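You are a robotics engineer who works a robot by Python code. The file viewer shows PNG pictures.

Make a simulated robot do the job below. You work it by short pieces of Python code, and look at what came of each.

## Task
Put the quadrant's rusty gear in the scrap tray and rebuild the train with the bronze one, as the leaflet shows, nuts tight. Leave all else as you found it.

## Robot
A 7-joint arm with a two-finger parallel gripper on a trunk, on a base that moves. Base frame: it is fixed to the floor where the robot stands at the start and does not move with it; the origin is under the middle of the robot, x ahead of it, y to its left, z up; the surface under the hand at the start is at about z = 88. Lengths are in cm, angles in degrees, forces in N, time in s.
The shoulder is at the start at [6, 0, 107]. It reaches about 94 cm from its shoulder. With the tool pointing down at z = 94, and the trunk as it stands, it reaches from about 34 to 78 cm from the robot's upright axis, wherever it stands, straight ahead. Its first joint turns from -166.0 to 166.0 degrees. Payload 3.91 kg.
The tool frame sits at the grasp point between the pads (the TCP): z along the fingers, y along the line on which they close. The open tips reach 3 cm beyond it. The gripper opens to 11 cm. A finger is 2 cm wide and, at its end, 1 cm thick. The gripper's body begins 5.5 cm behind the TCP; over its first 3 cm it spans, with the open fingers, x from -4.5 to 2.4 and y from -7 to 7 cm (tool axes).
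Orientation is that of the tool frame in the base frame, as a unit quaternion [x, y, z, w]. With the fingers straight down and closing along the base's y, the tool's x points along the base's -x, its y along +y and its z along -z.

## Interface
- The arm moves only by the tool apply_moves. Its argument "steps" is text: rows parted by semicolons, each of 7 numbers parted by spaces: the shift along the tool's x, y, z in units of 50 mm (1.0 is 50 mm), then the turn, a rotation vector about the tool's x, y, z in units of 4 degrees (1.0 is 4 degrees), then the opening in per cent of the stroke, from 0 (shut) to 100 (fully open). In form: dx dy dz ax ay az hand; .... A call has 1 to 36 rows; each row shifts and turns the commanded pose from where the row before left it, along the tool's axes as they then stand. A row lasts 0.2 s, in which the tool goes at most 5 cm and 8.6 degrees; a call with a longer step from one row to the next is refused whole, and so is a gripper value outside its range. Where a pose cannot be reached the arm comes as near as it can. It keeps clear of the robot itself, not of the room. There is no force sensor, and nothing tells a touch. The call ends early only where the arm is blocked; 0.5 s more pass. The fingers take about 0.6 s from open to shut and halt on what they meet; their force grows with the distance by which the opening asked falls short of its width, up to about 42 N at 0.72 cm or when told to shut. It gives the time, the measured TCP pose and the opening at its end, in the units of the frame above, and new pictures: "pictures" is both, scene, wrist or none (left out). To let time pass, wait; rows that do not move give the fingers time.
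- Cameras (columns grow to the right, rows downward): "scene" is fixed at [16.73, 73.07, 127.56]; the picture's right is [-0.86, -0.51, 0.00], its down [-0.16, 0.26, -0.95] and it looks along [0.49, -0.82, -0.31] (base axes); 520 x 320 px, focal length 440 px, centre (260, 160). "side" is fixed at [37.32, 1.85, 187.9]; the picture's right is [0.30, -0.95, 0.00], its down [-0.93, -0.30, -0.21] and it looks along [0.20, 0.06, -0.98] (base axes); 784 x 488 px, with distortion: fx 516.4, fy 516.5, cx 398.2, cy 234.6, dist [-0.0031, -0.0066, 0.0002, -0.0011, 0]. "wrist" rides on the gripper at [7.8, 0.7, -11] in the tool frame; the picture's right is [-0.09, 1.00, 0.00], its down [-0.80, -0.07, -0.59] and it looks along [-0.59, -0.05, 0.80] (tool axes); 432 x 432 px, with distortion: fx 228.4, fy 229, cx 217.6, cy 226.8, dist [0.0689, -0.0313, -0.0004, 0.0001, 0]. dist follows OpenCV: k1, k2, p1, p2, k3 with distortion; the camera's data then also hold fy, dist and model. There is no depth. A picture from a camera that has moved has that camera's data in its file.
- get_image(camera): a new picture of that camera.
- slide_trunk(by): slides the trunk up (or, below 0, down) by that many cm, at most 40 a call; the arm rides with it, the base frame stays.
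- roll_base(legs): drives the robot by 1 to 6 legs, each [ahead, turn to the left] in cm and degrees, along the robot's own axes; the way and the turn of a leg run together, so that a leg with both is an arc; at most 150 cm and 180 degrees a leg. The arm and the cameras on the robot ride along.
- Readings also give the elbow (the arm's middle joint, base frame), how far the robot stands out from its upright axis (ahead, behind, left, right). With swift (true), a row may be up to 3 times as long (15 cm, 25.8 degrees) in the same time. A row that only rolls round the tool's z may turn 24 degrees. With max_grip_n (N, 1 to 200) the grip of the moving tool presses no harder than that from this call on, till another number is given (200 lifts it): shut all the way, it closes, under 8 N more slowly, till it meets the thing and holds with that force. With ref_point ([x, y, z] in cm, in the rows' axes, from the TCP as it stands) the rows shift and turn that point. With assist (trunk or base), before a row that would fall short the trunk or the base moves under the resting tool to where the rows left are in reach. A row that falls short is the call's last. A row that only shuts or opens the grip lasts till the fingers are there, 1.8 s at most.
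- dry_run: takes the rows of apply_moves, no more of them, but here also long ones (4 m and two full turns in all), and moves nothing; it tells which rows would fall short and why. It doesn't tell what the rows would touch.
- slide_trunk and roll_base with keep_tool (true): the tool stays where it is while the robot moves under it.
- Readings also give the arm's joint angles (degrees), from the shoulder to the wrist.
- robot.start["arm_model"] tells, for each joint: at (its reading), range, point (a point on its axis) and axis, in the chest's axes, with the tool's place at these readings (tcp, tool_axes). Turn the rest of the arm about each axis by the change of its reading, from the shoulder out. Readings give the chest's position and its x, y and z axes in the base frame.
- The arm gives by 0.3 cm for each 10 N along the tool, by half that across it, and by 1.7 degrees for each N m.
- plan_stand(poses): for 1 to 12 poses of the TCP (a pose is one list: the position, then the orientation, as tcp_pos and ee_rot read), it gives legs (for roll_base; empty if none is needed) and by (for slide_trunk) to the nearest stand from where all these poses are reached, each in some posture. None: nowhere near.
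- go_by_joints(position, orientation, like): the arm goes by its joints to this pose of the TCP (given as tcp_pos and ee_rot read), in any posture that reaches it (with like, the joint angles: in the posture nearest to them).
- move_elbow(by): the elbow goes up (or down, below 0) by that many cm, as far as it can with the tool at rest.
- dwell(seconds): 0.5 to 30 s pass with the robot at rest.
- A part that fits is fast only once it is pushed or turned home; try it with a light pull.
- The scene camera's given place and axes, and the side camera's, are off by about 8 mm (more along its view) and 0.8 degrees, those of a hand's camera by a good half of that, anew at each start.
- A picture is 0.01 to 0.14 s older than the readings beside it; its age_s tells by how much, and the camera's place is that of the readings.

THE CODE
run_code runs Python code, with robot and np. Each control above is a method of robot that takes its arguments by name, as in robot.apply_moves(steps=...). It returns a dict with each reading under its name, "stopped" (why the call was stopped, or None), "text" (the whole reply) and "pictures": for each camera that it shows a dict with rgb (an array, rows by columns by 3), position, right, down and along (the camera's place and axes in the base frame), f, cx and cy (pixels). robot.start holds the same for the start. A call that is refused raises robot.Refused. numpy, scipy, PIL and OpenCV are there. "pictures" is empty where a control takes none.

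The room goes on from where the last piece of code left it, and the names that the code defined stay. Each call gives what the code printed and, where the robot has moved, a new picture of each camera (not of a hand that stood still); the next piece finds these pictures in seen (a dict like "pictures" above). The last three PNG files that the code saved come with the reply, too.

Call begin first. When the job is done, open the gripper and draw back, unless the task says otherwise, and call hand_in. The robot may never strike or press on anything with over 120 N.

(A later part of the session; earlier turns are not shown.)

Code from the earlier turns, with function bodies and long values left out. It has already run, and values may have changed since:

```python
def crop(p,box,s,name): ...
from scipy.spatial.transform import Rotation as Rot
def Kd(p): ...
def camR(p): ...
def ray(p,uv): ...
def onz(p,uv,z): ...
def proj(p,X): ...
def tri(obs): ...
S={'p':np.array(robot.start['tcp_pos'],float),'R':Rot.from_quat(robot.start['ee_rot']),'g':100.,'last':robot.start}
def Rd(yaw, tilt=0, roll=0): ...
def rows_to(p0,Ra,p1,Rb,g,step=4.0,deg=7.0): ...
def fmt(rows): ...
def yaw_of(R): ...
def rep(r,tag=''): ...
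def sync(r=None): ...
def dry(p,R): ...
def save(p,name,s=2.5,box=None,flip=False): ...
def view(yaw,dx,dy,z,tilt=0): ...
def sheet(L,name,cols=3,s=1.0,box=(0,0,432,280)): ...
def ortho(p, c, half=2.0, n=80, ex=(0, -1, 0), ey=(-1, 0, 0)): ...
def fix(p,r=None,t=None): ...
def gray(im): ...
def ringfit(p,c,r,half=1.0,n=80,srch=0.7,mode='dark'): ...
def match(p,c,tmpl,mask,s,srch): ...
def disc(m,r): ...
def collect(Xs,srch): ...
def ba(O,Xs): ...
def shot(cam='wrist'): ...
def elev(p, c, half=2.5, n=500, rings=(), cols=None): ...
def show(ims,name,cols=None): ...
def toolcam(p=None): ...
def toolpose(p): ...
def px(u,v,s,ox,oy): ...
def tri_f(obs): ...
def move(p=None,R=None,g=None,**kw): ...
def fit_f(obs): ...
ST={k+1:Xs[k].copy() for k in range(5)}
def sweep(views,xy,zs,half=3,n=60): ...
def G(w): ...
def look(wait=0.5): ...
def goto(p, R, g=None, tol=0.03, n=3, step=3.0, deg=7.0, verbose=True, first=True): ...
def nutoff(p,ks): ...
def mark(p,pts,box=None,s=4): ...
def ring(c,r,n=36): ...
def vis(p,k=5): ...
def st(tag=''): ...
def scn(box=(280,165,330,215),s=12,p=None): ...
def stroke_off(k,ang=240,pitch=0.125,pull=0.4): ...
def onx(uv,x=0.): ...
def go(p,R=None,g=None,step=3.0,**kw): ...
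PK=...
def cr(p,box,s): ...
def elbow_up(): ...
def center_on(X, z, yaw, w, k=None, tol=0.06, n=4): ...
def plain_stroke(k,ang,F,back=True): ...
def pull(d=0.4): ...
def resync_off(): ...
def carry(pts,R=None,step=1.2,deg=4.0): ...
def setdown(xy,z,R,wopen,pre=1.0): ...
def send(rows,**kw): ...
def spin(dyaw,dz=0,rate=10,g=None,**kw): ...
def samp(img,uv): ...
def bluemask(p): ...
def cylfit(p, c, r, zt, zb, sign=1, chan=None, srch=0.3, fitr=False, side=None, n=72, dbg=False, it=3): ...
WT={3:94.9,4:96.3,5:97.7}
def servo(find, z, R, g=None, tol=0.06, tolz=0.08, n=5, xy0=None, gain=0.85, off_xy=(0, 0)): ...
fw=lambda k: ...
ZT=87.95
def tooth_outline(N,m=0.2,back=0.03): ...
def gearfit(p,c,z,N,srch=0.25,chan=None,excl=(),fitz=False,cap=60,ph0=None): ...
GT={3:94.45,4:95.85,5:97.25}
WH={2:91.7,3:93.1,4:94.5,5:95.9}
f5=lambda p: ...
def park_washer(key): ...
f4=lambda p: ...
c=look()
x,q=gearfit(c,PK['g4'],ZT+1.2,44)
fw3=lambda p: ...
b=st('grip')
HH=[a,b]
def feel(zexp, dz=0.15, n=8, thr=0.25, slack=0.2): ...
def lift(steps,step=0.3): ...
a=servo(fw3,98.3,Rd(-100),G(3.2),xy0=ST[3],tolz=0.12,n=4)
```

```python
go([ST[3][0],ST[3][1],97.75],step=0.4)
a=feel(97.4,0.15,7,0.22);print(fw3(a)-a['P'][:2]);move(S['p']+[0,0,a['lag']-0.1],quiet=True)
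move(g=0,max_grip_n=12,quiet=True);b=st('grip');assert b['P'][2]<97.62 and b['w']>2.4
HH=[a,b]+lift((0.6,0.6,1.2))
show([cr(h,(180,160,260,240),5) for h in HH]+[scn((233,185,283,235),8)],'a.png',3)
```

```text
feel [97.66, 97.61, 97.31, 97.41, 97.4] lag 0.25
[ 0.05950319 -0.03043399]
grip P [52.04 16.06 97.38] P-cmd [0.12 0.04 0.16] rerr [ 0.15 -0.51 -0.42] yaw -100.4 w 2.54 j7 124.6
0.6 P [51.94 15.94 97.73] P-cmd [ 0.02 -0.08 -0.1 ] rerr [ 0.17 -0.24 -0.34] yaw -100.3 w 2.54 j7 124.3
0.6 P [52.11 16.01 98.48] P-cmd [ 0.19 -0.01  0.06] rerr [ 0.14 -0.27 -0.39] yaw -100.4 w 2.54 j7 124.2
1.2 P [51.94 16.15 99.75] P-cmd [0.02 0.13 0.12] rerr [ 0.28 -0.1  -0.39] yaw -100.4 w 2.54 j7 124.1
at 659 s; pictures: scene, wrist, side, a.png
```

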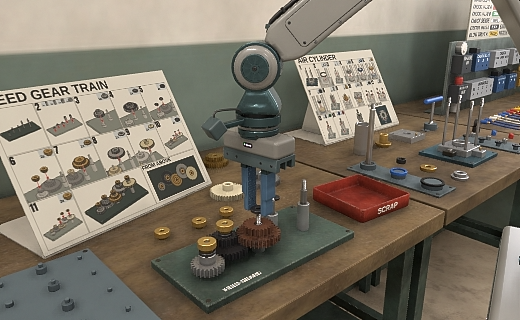

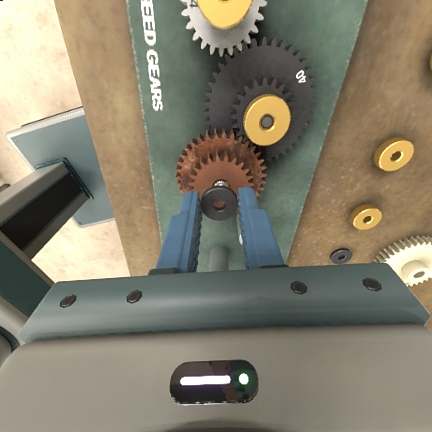

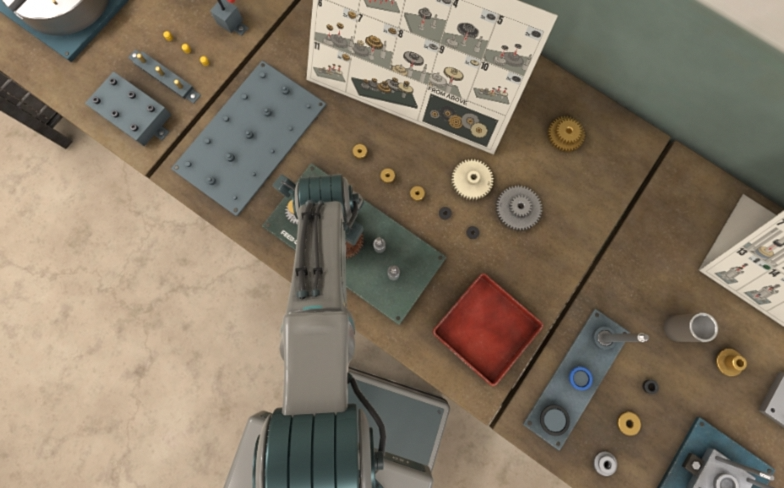

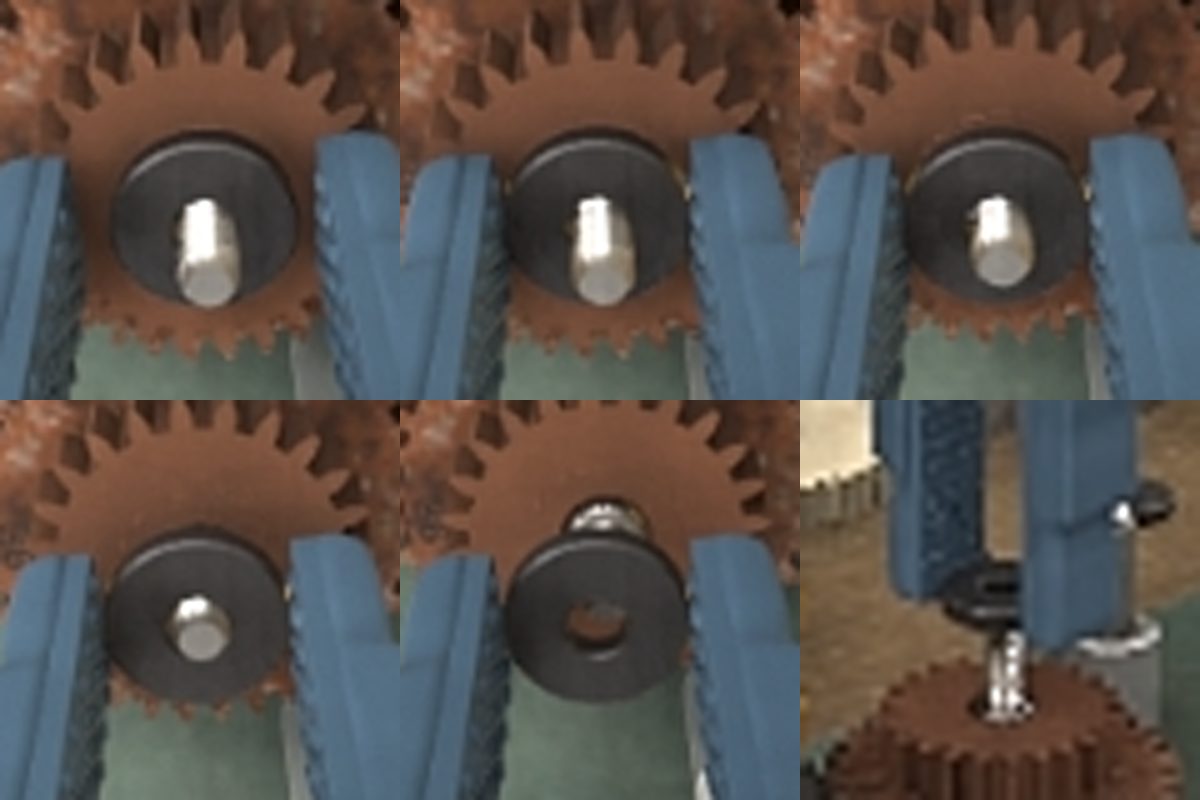

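```python
def park_washer(key):
    a=goto([*PK[key],91.45],Rd(-18),tol=0.12,n=1,step=0.6)
    a=feel(91.0,0.15,6,0.2);move(S['p']+[0,0,a['lag']-0.03],quiet=True)
    move(g=G(3.2),quiet=True);move(g=G(4),quiet=True);b=st()
    move(S['p']+[0,0,4],quiet=True,step=1.5);c=look()
    cc=cylfit(c,PK[key],1.3,ZT+0.37,ZT+0.08,fitr=True);print(cc);PK[key]=tuple(cc[0]);return a,b,c
resync_off()
carry([[52.1,16,103.5],[59,9,103.5]],Rd(-80),step=1.2);carry([[60,-10,99]],Rd(-18),step=1.2);carry([[*PK['w3'],93]],step=1.0)
a,b,c=park_washer('w3')
go([56,-13,106],Rd(-18));go([49,-14,106]);T1=look();go([46,-9,108]);T2=look()
show([ortho(p,[45,-13,90.9],14,700) for p in(T1,T2)],'a.png')
go([ST[3][0],ST[3][1],106],Rd(-100),G(6.4))
red=lambda im:np.maximum(1.6*im[...,0]-0.9*im[...,1],0)
f3=lambda p:gearfit(p,ST[3],GT[3]-0.07,24,chan=red)[0][:2]
a=servo(f3,100.5,Rd(-100),G(6.4),xy0=ST[3],tolz=0.15,n=2);print(S['off'])
x,q=gearfit(a,ST[3],GT[3]-0.07,24,chan=red);print(x,q);i1=mark(a,a['gpts'],(140,60,320,260),4);PH3=x[2]
x36,q=gearfit(a,ST[3],WH[3],36,chan=red,excl=[(*ST[3][:2],94.4,2.7)]);print(x36,q);i2=mark(a,a['gpts'],(140,60,320,260),4)
show([i1,i2],'b.png')
```

```text
at [ 59.94 -13.73  91.56] e [ 0.06  0.13 -0.11] er [ 0.12  0.31 -0.17] off [-0.07  0.05 -0.02] it 1 w 2.54 j7 17.4
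  feel [91.56, 91.37, 91.18, 91.05, 90.93, 90.93, 90.93] lag 0.27
 P [ 59.9  -13.51  90.93] P-cmd [0.03 0.18 0.05] rerr [ 0.46 -0.3  -0.09] yaw -17.7 w 4.01 j7 17.4
(array([ 59.81906937, -13.65645423]), np.float64(1.3107365335300318), np.float64(0.011058447996481025), 68)
  e [ 0.1   0.07 -0.04] er [-0.16  0.55  0.05]
  e [0.05 0.06 0.07] er [-0.1  -0.49  0.04]
[0.06249915 0.1597332  0.02224695]
[52.05486808 16.07614388  6.67852229] 18.956278226863624
[52.0549343  16.11944725  1.64733154] 22.225337983486785
at 692 s; pictures: scene, wrist, side, a.png, b.png
```

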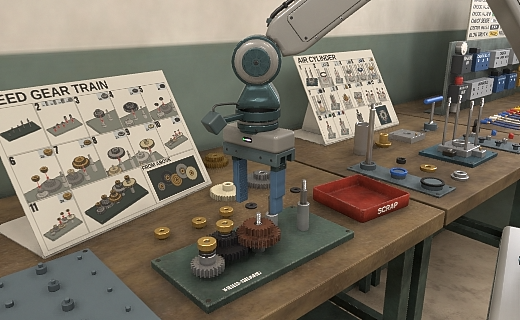

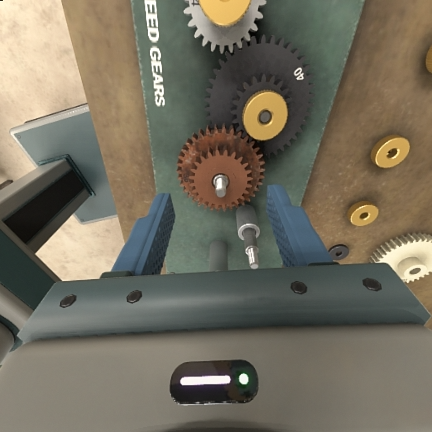

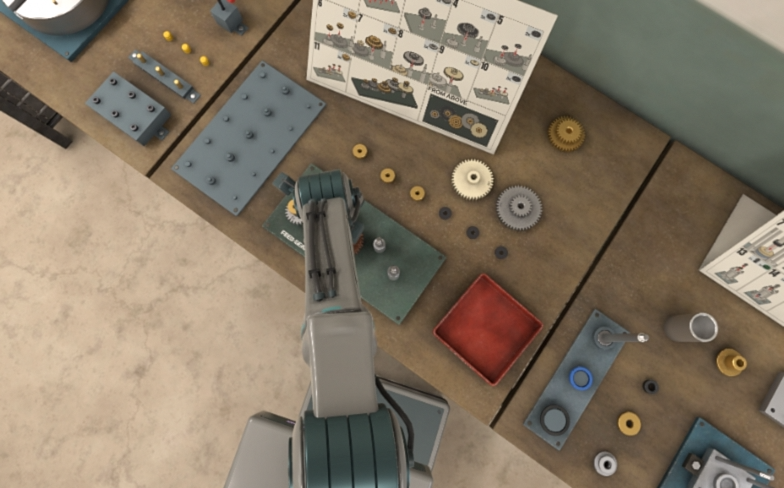

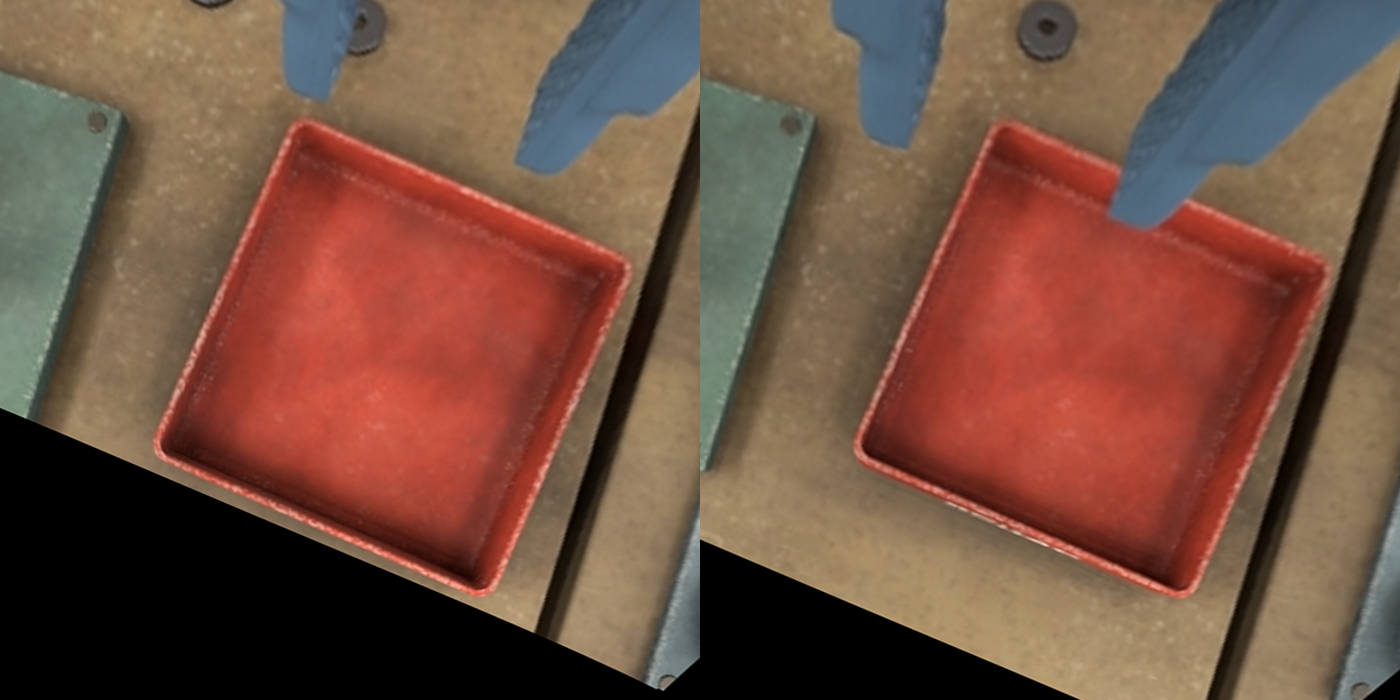

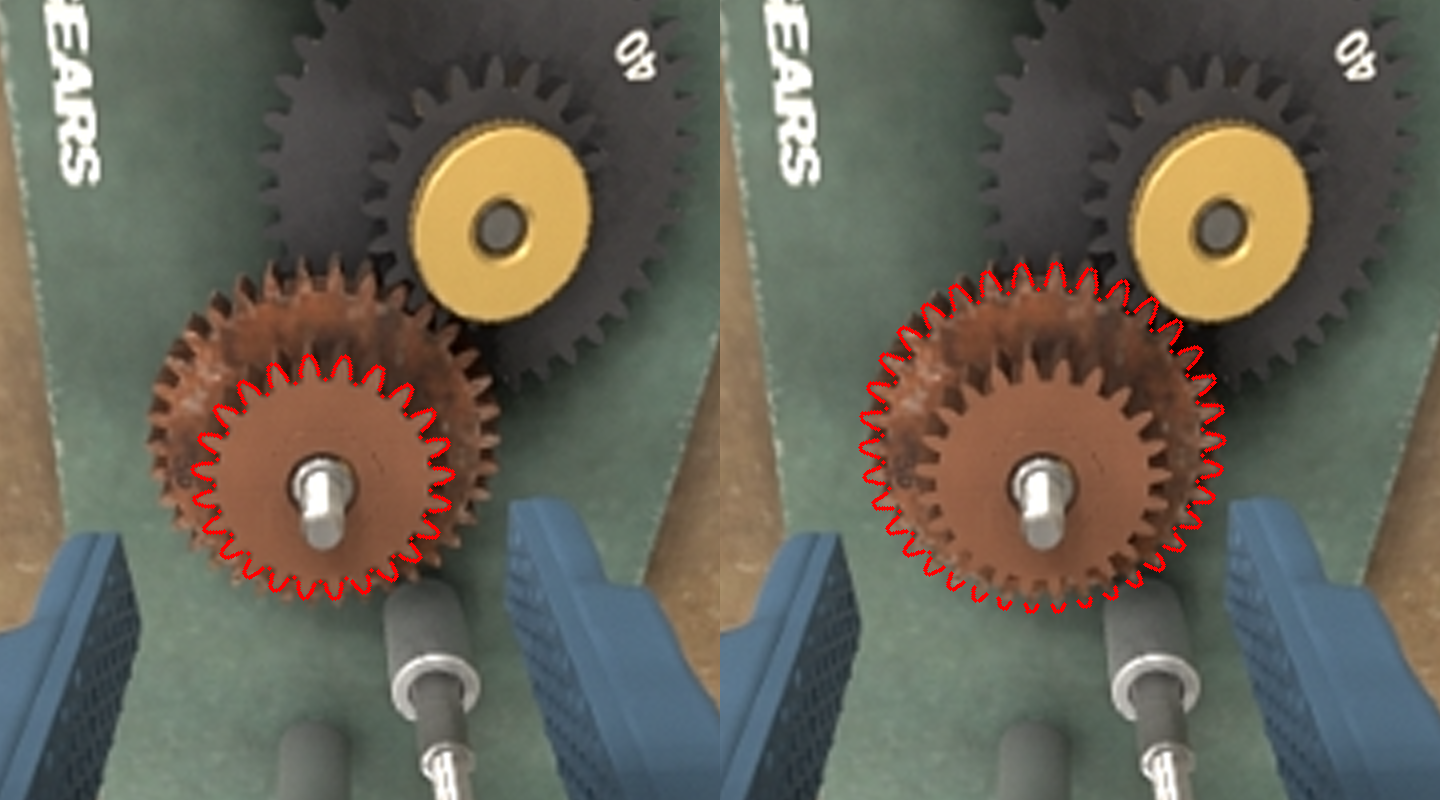

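```python
a=servo(f3,96.4,Rd(-105.8),G(6.4),xy0=ST[3],tolz=0.15,n=4);print(S['off'])
move(g=0,max_grip_n=30,quiet=True);b=st('grip');ZG3=b['P'][2]
HH=[b]+lift((0.5,1.0,1.5,2.5),0.4)
show([cr(h,(140,80,300,260),3) for h in HH]+[scn((220,165,300,255),6)],'a.png',3)
```

```text
e [-0.14 -0.2  -0.14] er [-0.23  0.5  -0.08]
  e [ 0.04 -0.08  0.03] er [ 0.03 -0.03 -0.07]
  e [-0.01  0.01  0.08] er [ 0.04 -0.   -0.07]
[-0.02661415 -0.06109484  0.02029041]
grip P [52.04 16.12 96.34] P-cmd [-0.03  0.17  0.  ] rerr [ 0.16 -0.48 -0.26] yaw -106.1 w 5.09 j7 137.1
0.5 P [52.02 16.16 96.65] P-cmd [-0.06  0.2  -0.18] rerr [ 0.15 -0.48 -0.32] yaw -106.2 w 5.09 j7 136.9
1.0 P [52.14 16.04 97.71] P-cmd [ 0.07  0.09 -0.13] rerr [ 0.15 -0.53 -0.3 ] yaw -106.2 w 5.09 j7 136.4
1.5 P [51.93 16.14 99.43] P-cmd [-0.14  0.19  0.1 ] rerr [ 0.19 -0.39 -0.23] yaw -106.1 w 5.09 j7 135.6
2.5 P [ 52.07  15.97 101.87] P-cmd [0.   0.02 0.03] rerr [ 0.12 -0.42 -0.27] yaw -106.2 w 5.09 j7 134.6
at 705 s; pictures: scene, wrist, side, a.png
```

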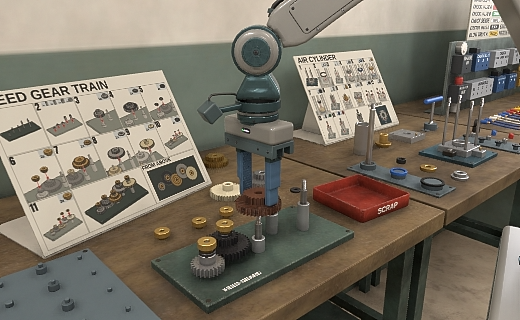

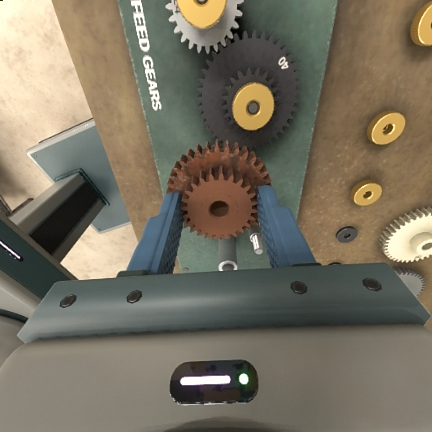

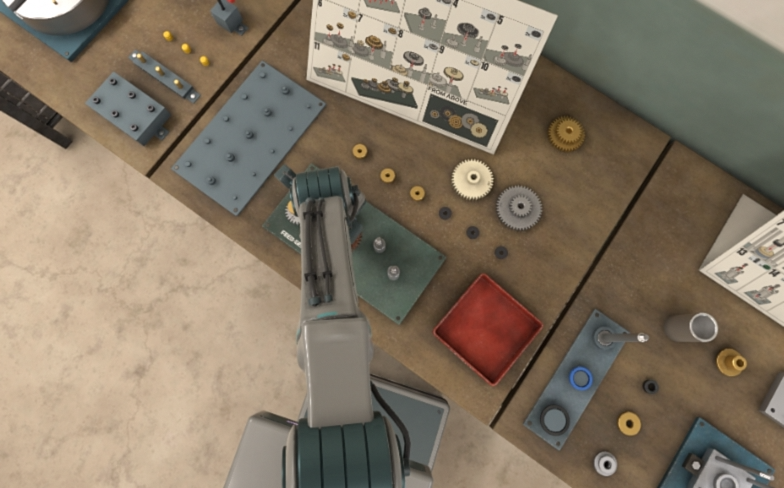

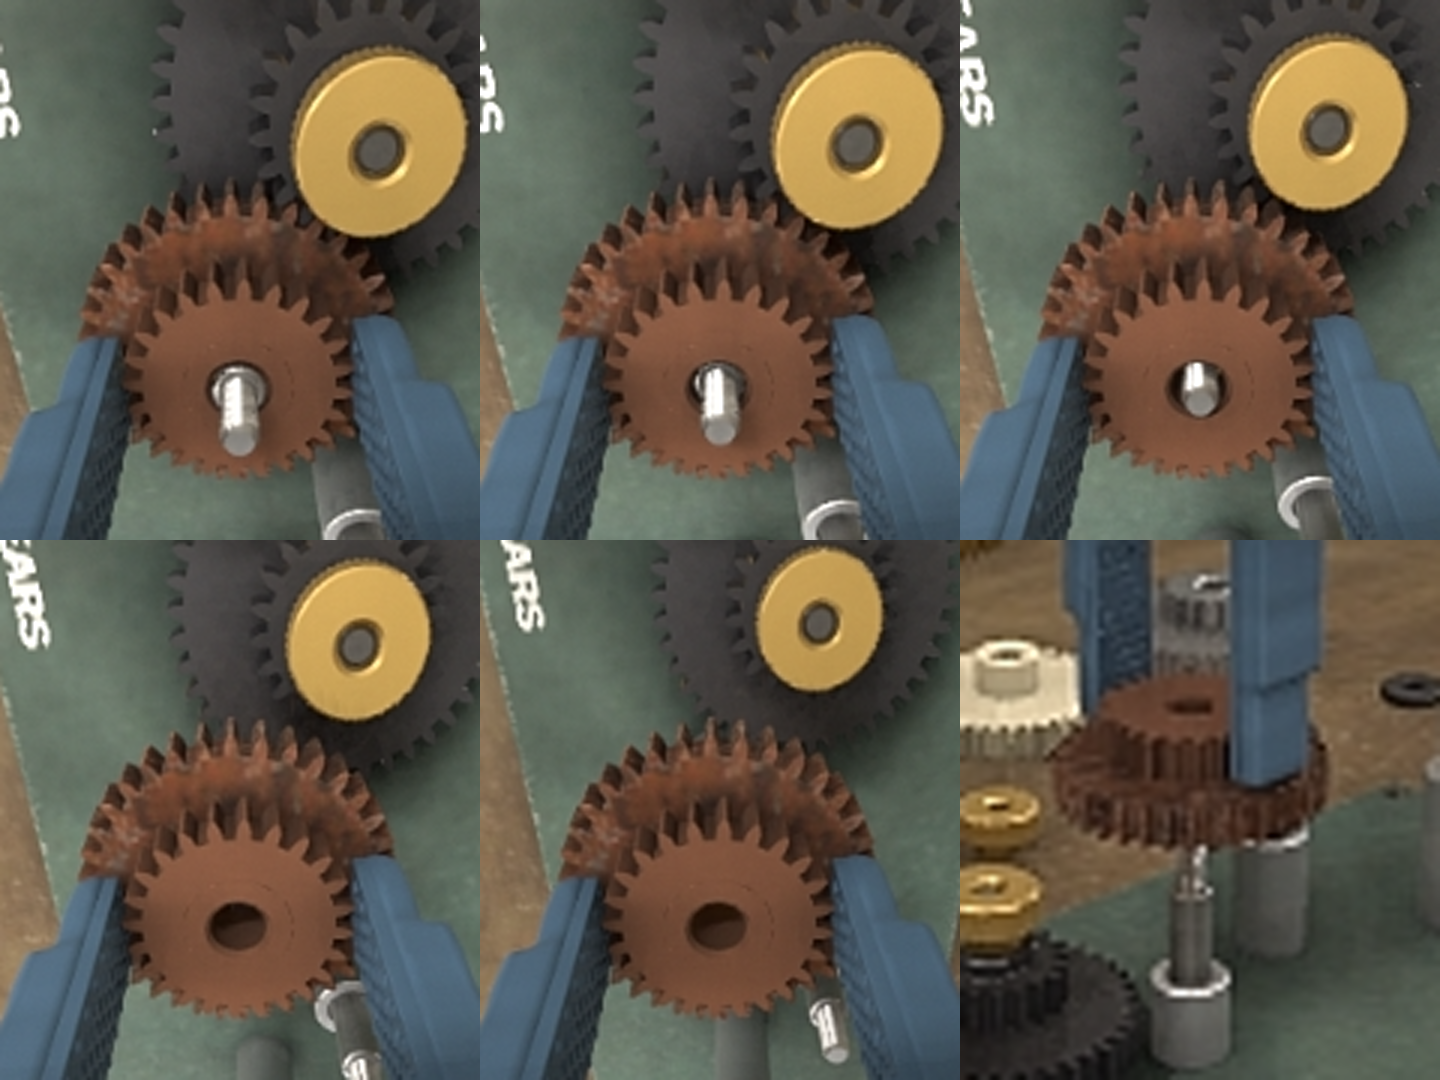

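```python
resync_off()
carry([[52.1,16,106.5]]);carry([[49,0,106.5]],Rd(-60));carry([[44.7,-14.7,104]],Rd(-23));carry([[44.7,-14.7,96]])
a=goto([44.7,-14.7,93.3],Rd(-23),tol=0.15,n=1,step=0.6)
a=feel(92.8,0.2,7,0.22);move(S['p']+[0,0,a['lag']-0.03],quiet=True)
move(g=G(5.8),quiet=True);move(g=G(6.6),quiet=True);b=st()
move(S['p']+[0,0,10],quiet=True,step=2);c=look()
show([cr(b,(100,60,340,280),3),cr(c,(100,40,340,260),3)],'a.png')
```

```text
at [ 44.61 -14.81  93.19] e [0.09 0.11 0.11] er [ 0.26 -0.06 -0.16] off [-0.04 -0.05  0.1 ] it 1 w 5.09 j7 15.8
  feel [93.19, 93.04, 93.02, 93.02, 92.92] lag 0.53
 P [ 44.55 -14.93  92.98] P-cmd [-0.02 -0.07 -0.01] rerr [ 0.18 -0.22 -0.05] yaw -22.8 w 6.57 j7 15.6
at 726 s; pictures: scene, wrist, side, a.png
```

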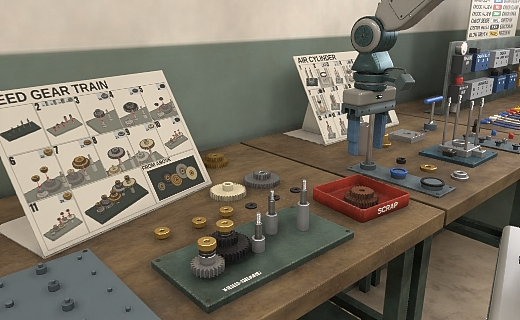

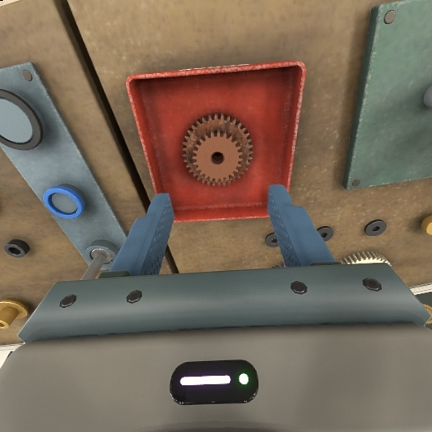

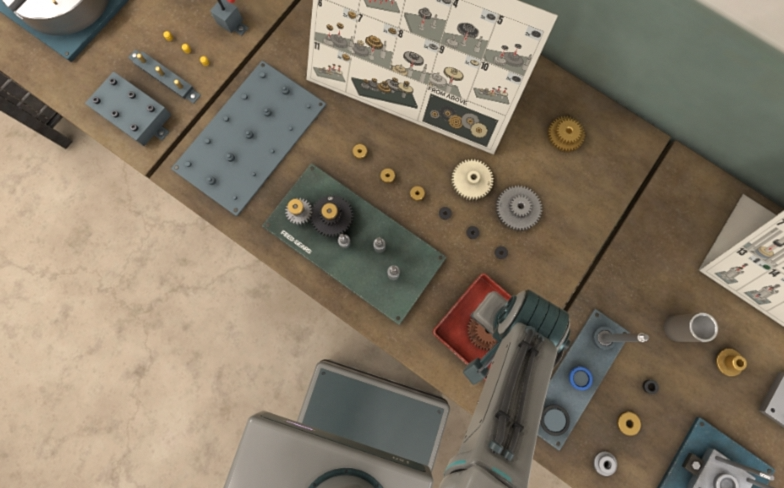

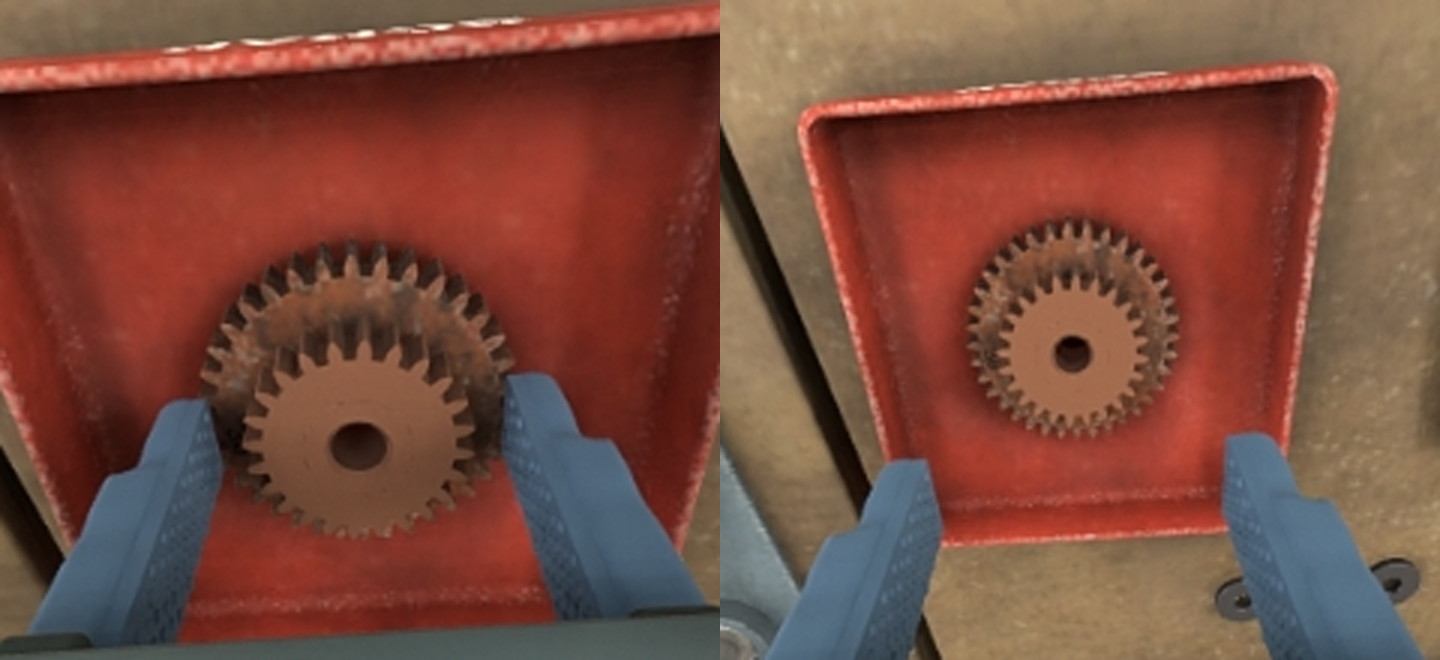

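```python
go([60,-16,107],Rd(-15,10));elbow_up();go([79,-18,104],Rd(-13,25),G(7));B1=look()
yel=lambda im:np.maximum(1.5*im[...,0]-1.2*im[...,2],0)
show([ortho(B1,[87,-19,ZT+2.55],6,720),cr(B1,(120,40,320,260),3)],'a.png')
for t in(15,20,25,30):
    Rt=Rd(-13,t);print(t,end=' ');dry(np.array([87.3,-19.2,ZT+1.7])-3*Rt.apply([0,0,1]),Rt)
```

```text
15 would fall short: row 2 (row 2: the arm is stretched; short by 5.9 cm and 4.0 degrees; no clear posture reaches the last pose from here; it does with the base 10.0 cm ahead and 0.0 to the left; it does with the tool turned by [-7.0, -29.0, 0.0] degrees about the base axes; with assist the robot looks for a place from which the rows are in reach)
20 would fall short: row 2 (row 2: the arm is stretched; short by 3.8 cm and 1.0 degrees; no clear posture reaches the last pose from here; it does with the base 10.0 cm ahead and 0.0 to the left; it does with the tool turned by [-7.0, -29.0, 0.0] degrees about the base axes; with assist the robot looks for a place from which the rows are in reach)
25 would fall short: row 2 (row 2: the arm is stretched; short by 0.3 cm and 0.0 degrees; the last pose is in reach with the trunk moved by 5.0 cm; with assist the robot looks for a place from which the rows are in reach)
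30 every row is in reach
at 731 s; pictures: scene, wrist, side, a.png
```

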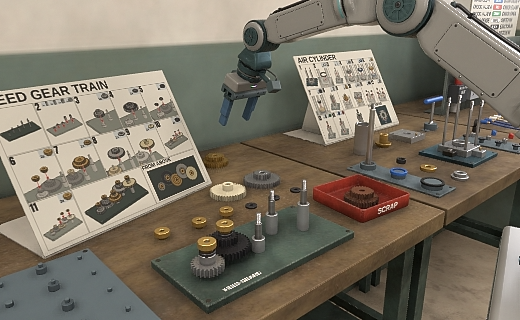

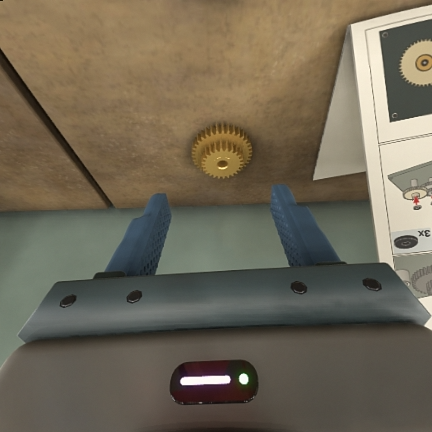

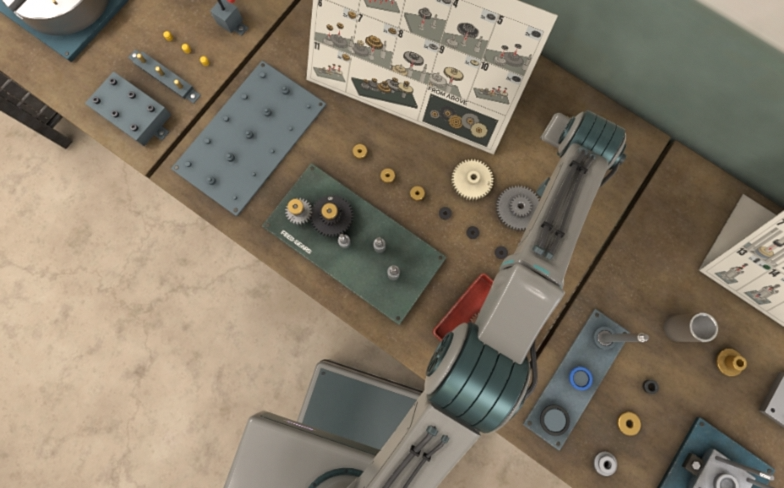

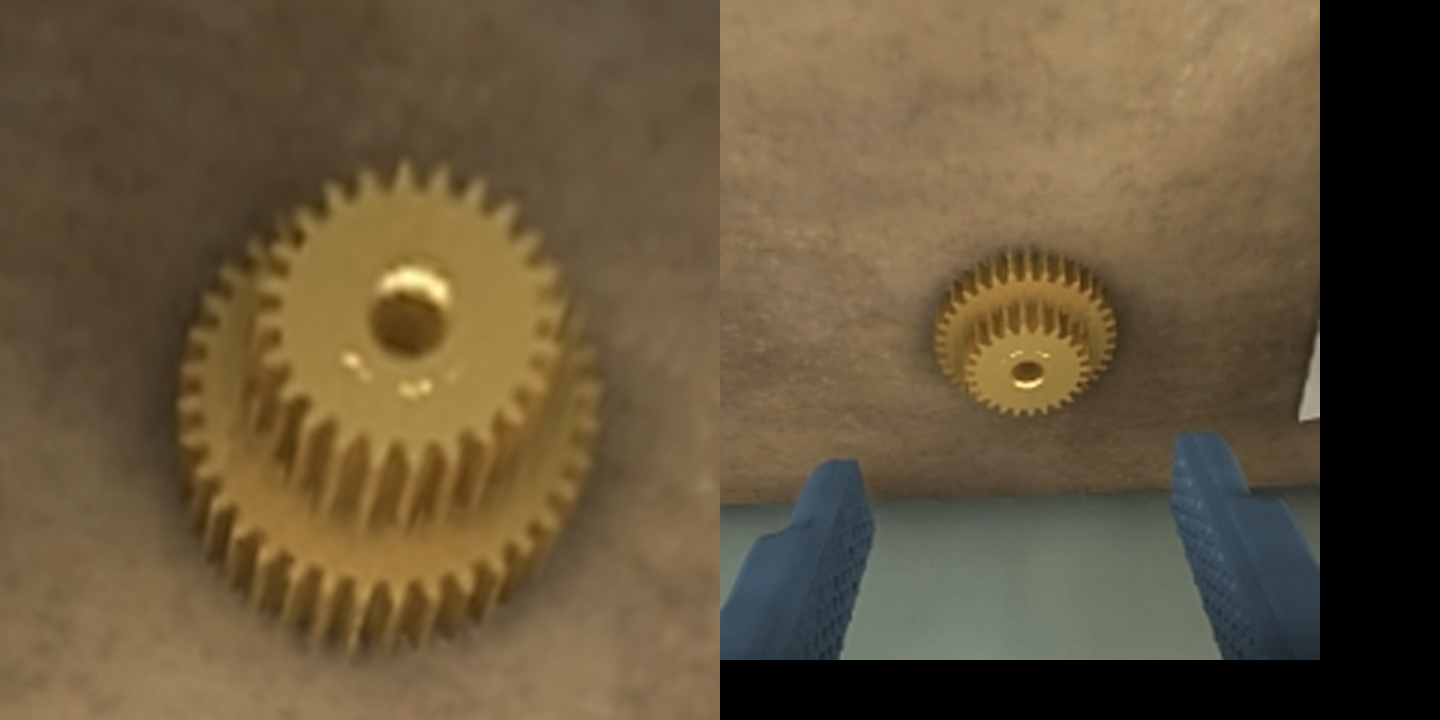

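```python
BR=np.array([87.8,-19.8]);ZP=ZT+2.52
Rt=Rd(-13,35);zt=Rt.apply([0,0,1]);fwd=Rot.from_euler('z',-13,degrees=True).apply([1,0,0])
pt=np.array([*BR,ZT+1.95])+0.45*fwd-3*zt
a=goto(pt+[0,0,3.5],Rt,G(7),tol=0.15,n=1);print(a['j'])
x,q=gearfit(a,BR,ZP,24,srch=0.4);print(x,q);i1=mark(a,a['gpts'],(140,100,300,260),4)
x2,q=gearfit(a,x[:2],ZT+1.2,36,srch=0.2,excl=[(*x[:2],ZP,2.7),(*x[:2],ZP-0.7,2.7)]);print(x2,q);i2=mark(a,a['gpts'],(140,100,300,260),4)
show([i1,i2],'a.png')
```

```text
at [ 86.58 -19.6   95.89] e [-0.02  0.09 -0.03] er [0.15 0.18 0.11] off [-0.02  0.03 -0.13] it 1 w 6.97 j7 1.6
[15.2, 66.8, 4.7, 39.0, -5.6, 39.0, 1.6]
[ 87.97825705 -19.89019065   1.95508129] 15.493357005894147
[ 87.87937539 -19.86155364   2.00654795] 19.531822642796264
at 734 s; pictures: scene, wrist, side, a.png
```

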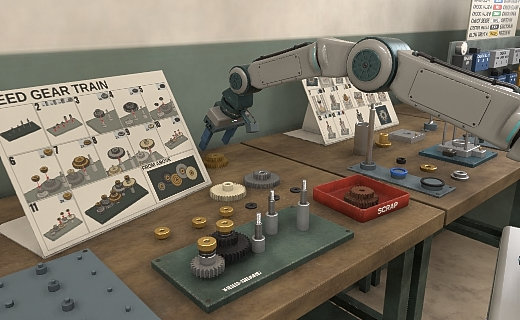

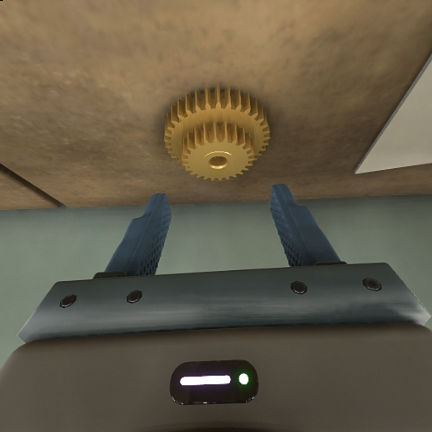

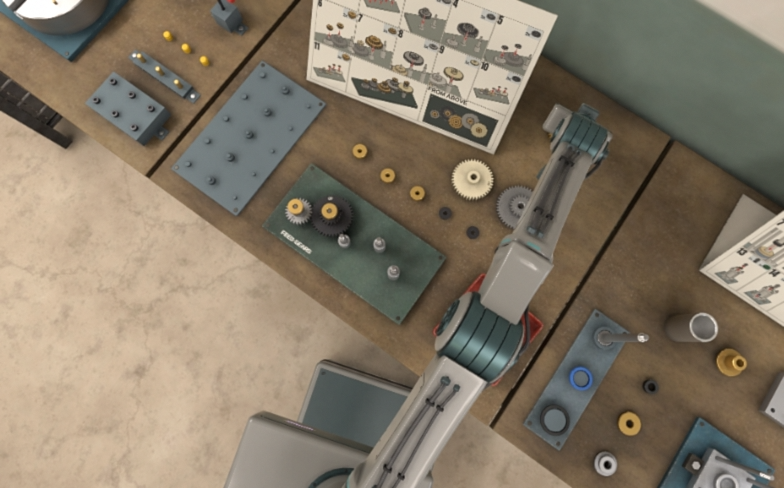

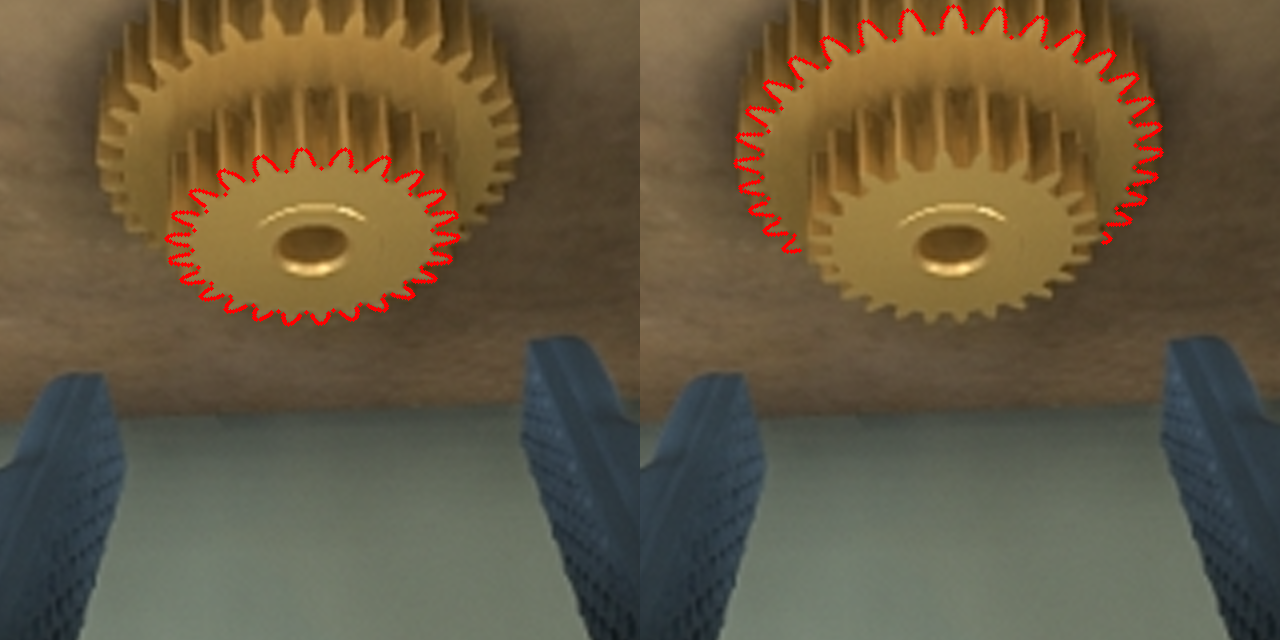

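```python
BR=np.array([87.9,-19.87]);YB=-5.5
Rt=Rd(YB,35);zt=Rt.apply([0,0,1]);fwd=Rot.from_euler('z',YB,degrees=True).apply([1,0,0])
pt=np.array([*BR,ZT+1.95])+0.4*fwd-3*zt
a=goto(pt+[0,0,1.5],Rt,G(6.6),tol=0.12,n=1,step=1.0)
x,q=gearfit(a,BR,ZP,24,srch=0.3);print(x,q)
a=goto(pt,Rt,tol=0.12,n=1,step=0.5)
move(g=0,max_grip_n=35,quiet=True);b=st('grip');PB=b['P'].copy()
HH=[a,b]+lift((0.7,0.8),0.4)
show([cr(h,(140,120,300,270),4) for h in HH[:4]]+[scn((190,115,270,185),8)],'a.png',3)
```

```text
at [ 86.52 -19.75  93.89] e [ 0.07  0.01 -0.03] er [-0.16  0.07 -0.12] off [-0.01  0.09 -0.01] it 1 w 6.6 j7 -9.7
[ 87.83023903 -19.83833042   1.98145112] 13.075043103299402
at [ 86.48 -19.74  92.34] e [ 0.1  -0.01  0.02] er [-0.19 -0.02 -0.18] off [ 0.12 -0.11 -0.11] it 1 w 6.6 j7 -10.0
grip P [ 86.62 -19.84  92.34] P-cmd [0.01 0.01 0.12] rerr [ 0.05 -0.03 -0.06] yaw -5.7 w 5.08 j7 -9.3
0.7 P [ 86.67 -19.65  92.87] P-cmd [ 0.07  0.2  -0.06] rerr [ 0.33 -0.04 -0.02] yaw -5.7 w 5.08 j7 -9.3
0.8 P [ 86.71 -19.79  93.72] P-cmd [ 0.11  0.06 -0.  ] rerr [ 0.34 -0.01 -0.07] yaw -5.8 w 5.08 j7 -9.3
at 744 s; pictures: scene, wrist, side, a.png
```

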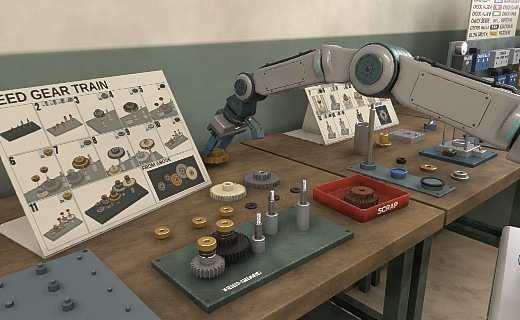

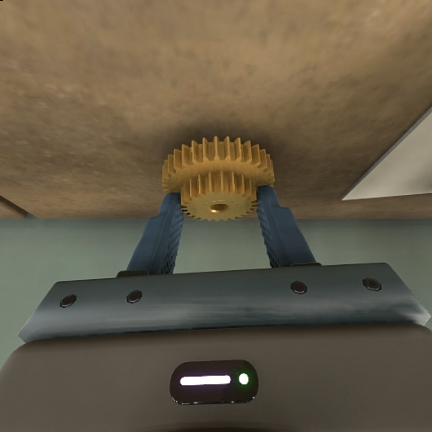

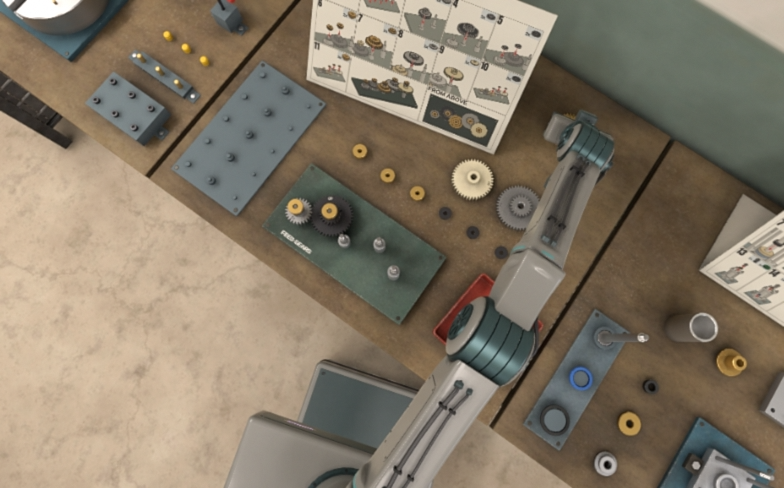

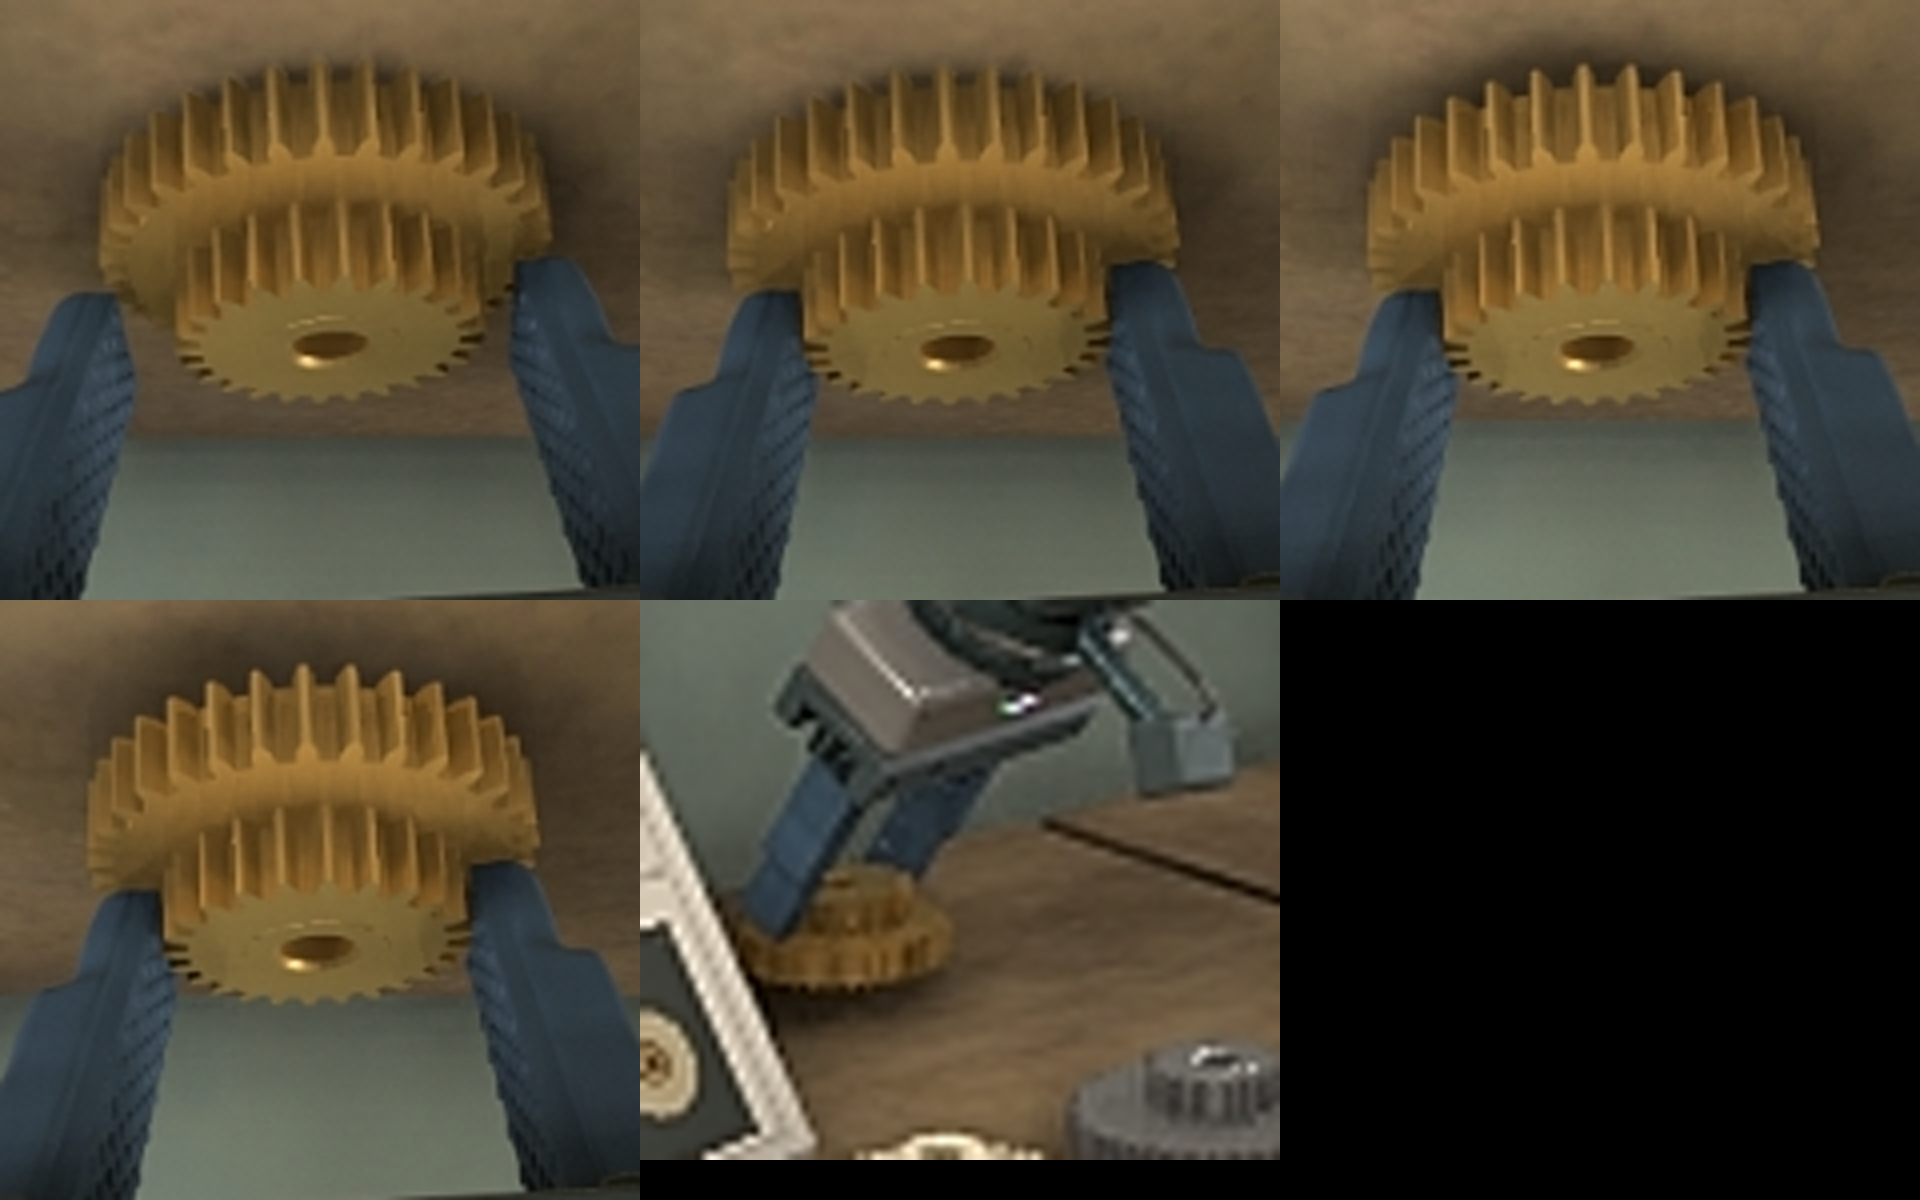

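```python
resync_off()
Rt2=Rd(-20,35);PK['br']=(66.5,-24.7);f2=Rot.from_euler('z',-20,degrees=True).apply([1,0,0]);q=np.array([*PK['br'],0])-1.3*f2
carry([[80,-24,94.3]],Rd(-14,35));carry([[72,-24.6,94.3]],Rt2);carry([[q[0],q[1],94.0]])
a=goto([q[0],q[1],92.9],Rt2,tol=0.15,n=1,step=0.6)
a=feel(92.4,0.2,7,0.22);move(S['p']+[0,0,a['lag']-0.03],quiet=True)
move(g=G(5.8),quiet=True);move(g=G(6.6),quiet=True);b=st()
move(S['p']+[0,0,7],quiet=True,step=2)
go([*PK['br'],99],Rd(-20));c=look()
x,qq=gearfit(c,PK['br'],ZP,24,srch=0.4);print(x,qq);i1=mark(c,c['gpts'],(140,90,300,250),4)
x2,qq=gearfit(c,x[:2],ZT+1.2,36,srch=0.1,excl=[(*x[:2],ZP,2.7)]);print(x2,qq);i2=mark(c,c['gpts'],(140,90,300,250),4)
PK['br']=tuple(x[:2]);PHB=(x[2],x2[2])
show([i1,i2],'a.png')
```

```text
at [ 65.18 -24.29  92.98] e [ 0.1   0.04 -0.08] er [0.09 0.3  0.36] off [-0.09 -0.16 -0.13] it 1 w 5.08 j7 -0.4
  feel [92.98, 92.72, 92.41, 92.38, 92.33, 92.32] lag 0.31
 P [ 65.08 -24.35  92.26] P-cmd [-0.02  0.1   0.1 ] rerr [ 0.37 -0.62 -0.23] yaw -20.4 w 6.57 j7 -0.6
[ 66.2837192  -24.78323723   2.23377899] 23.978683184119816
[ 66.25356886 -24.76462643   7.28333736] 27.617690483883237
at 764 s; pictures: scene, wrist, side, a.png
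```

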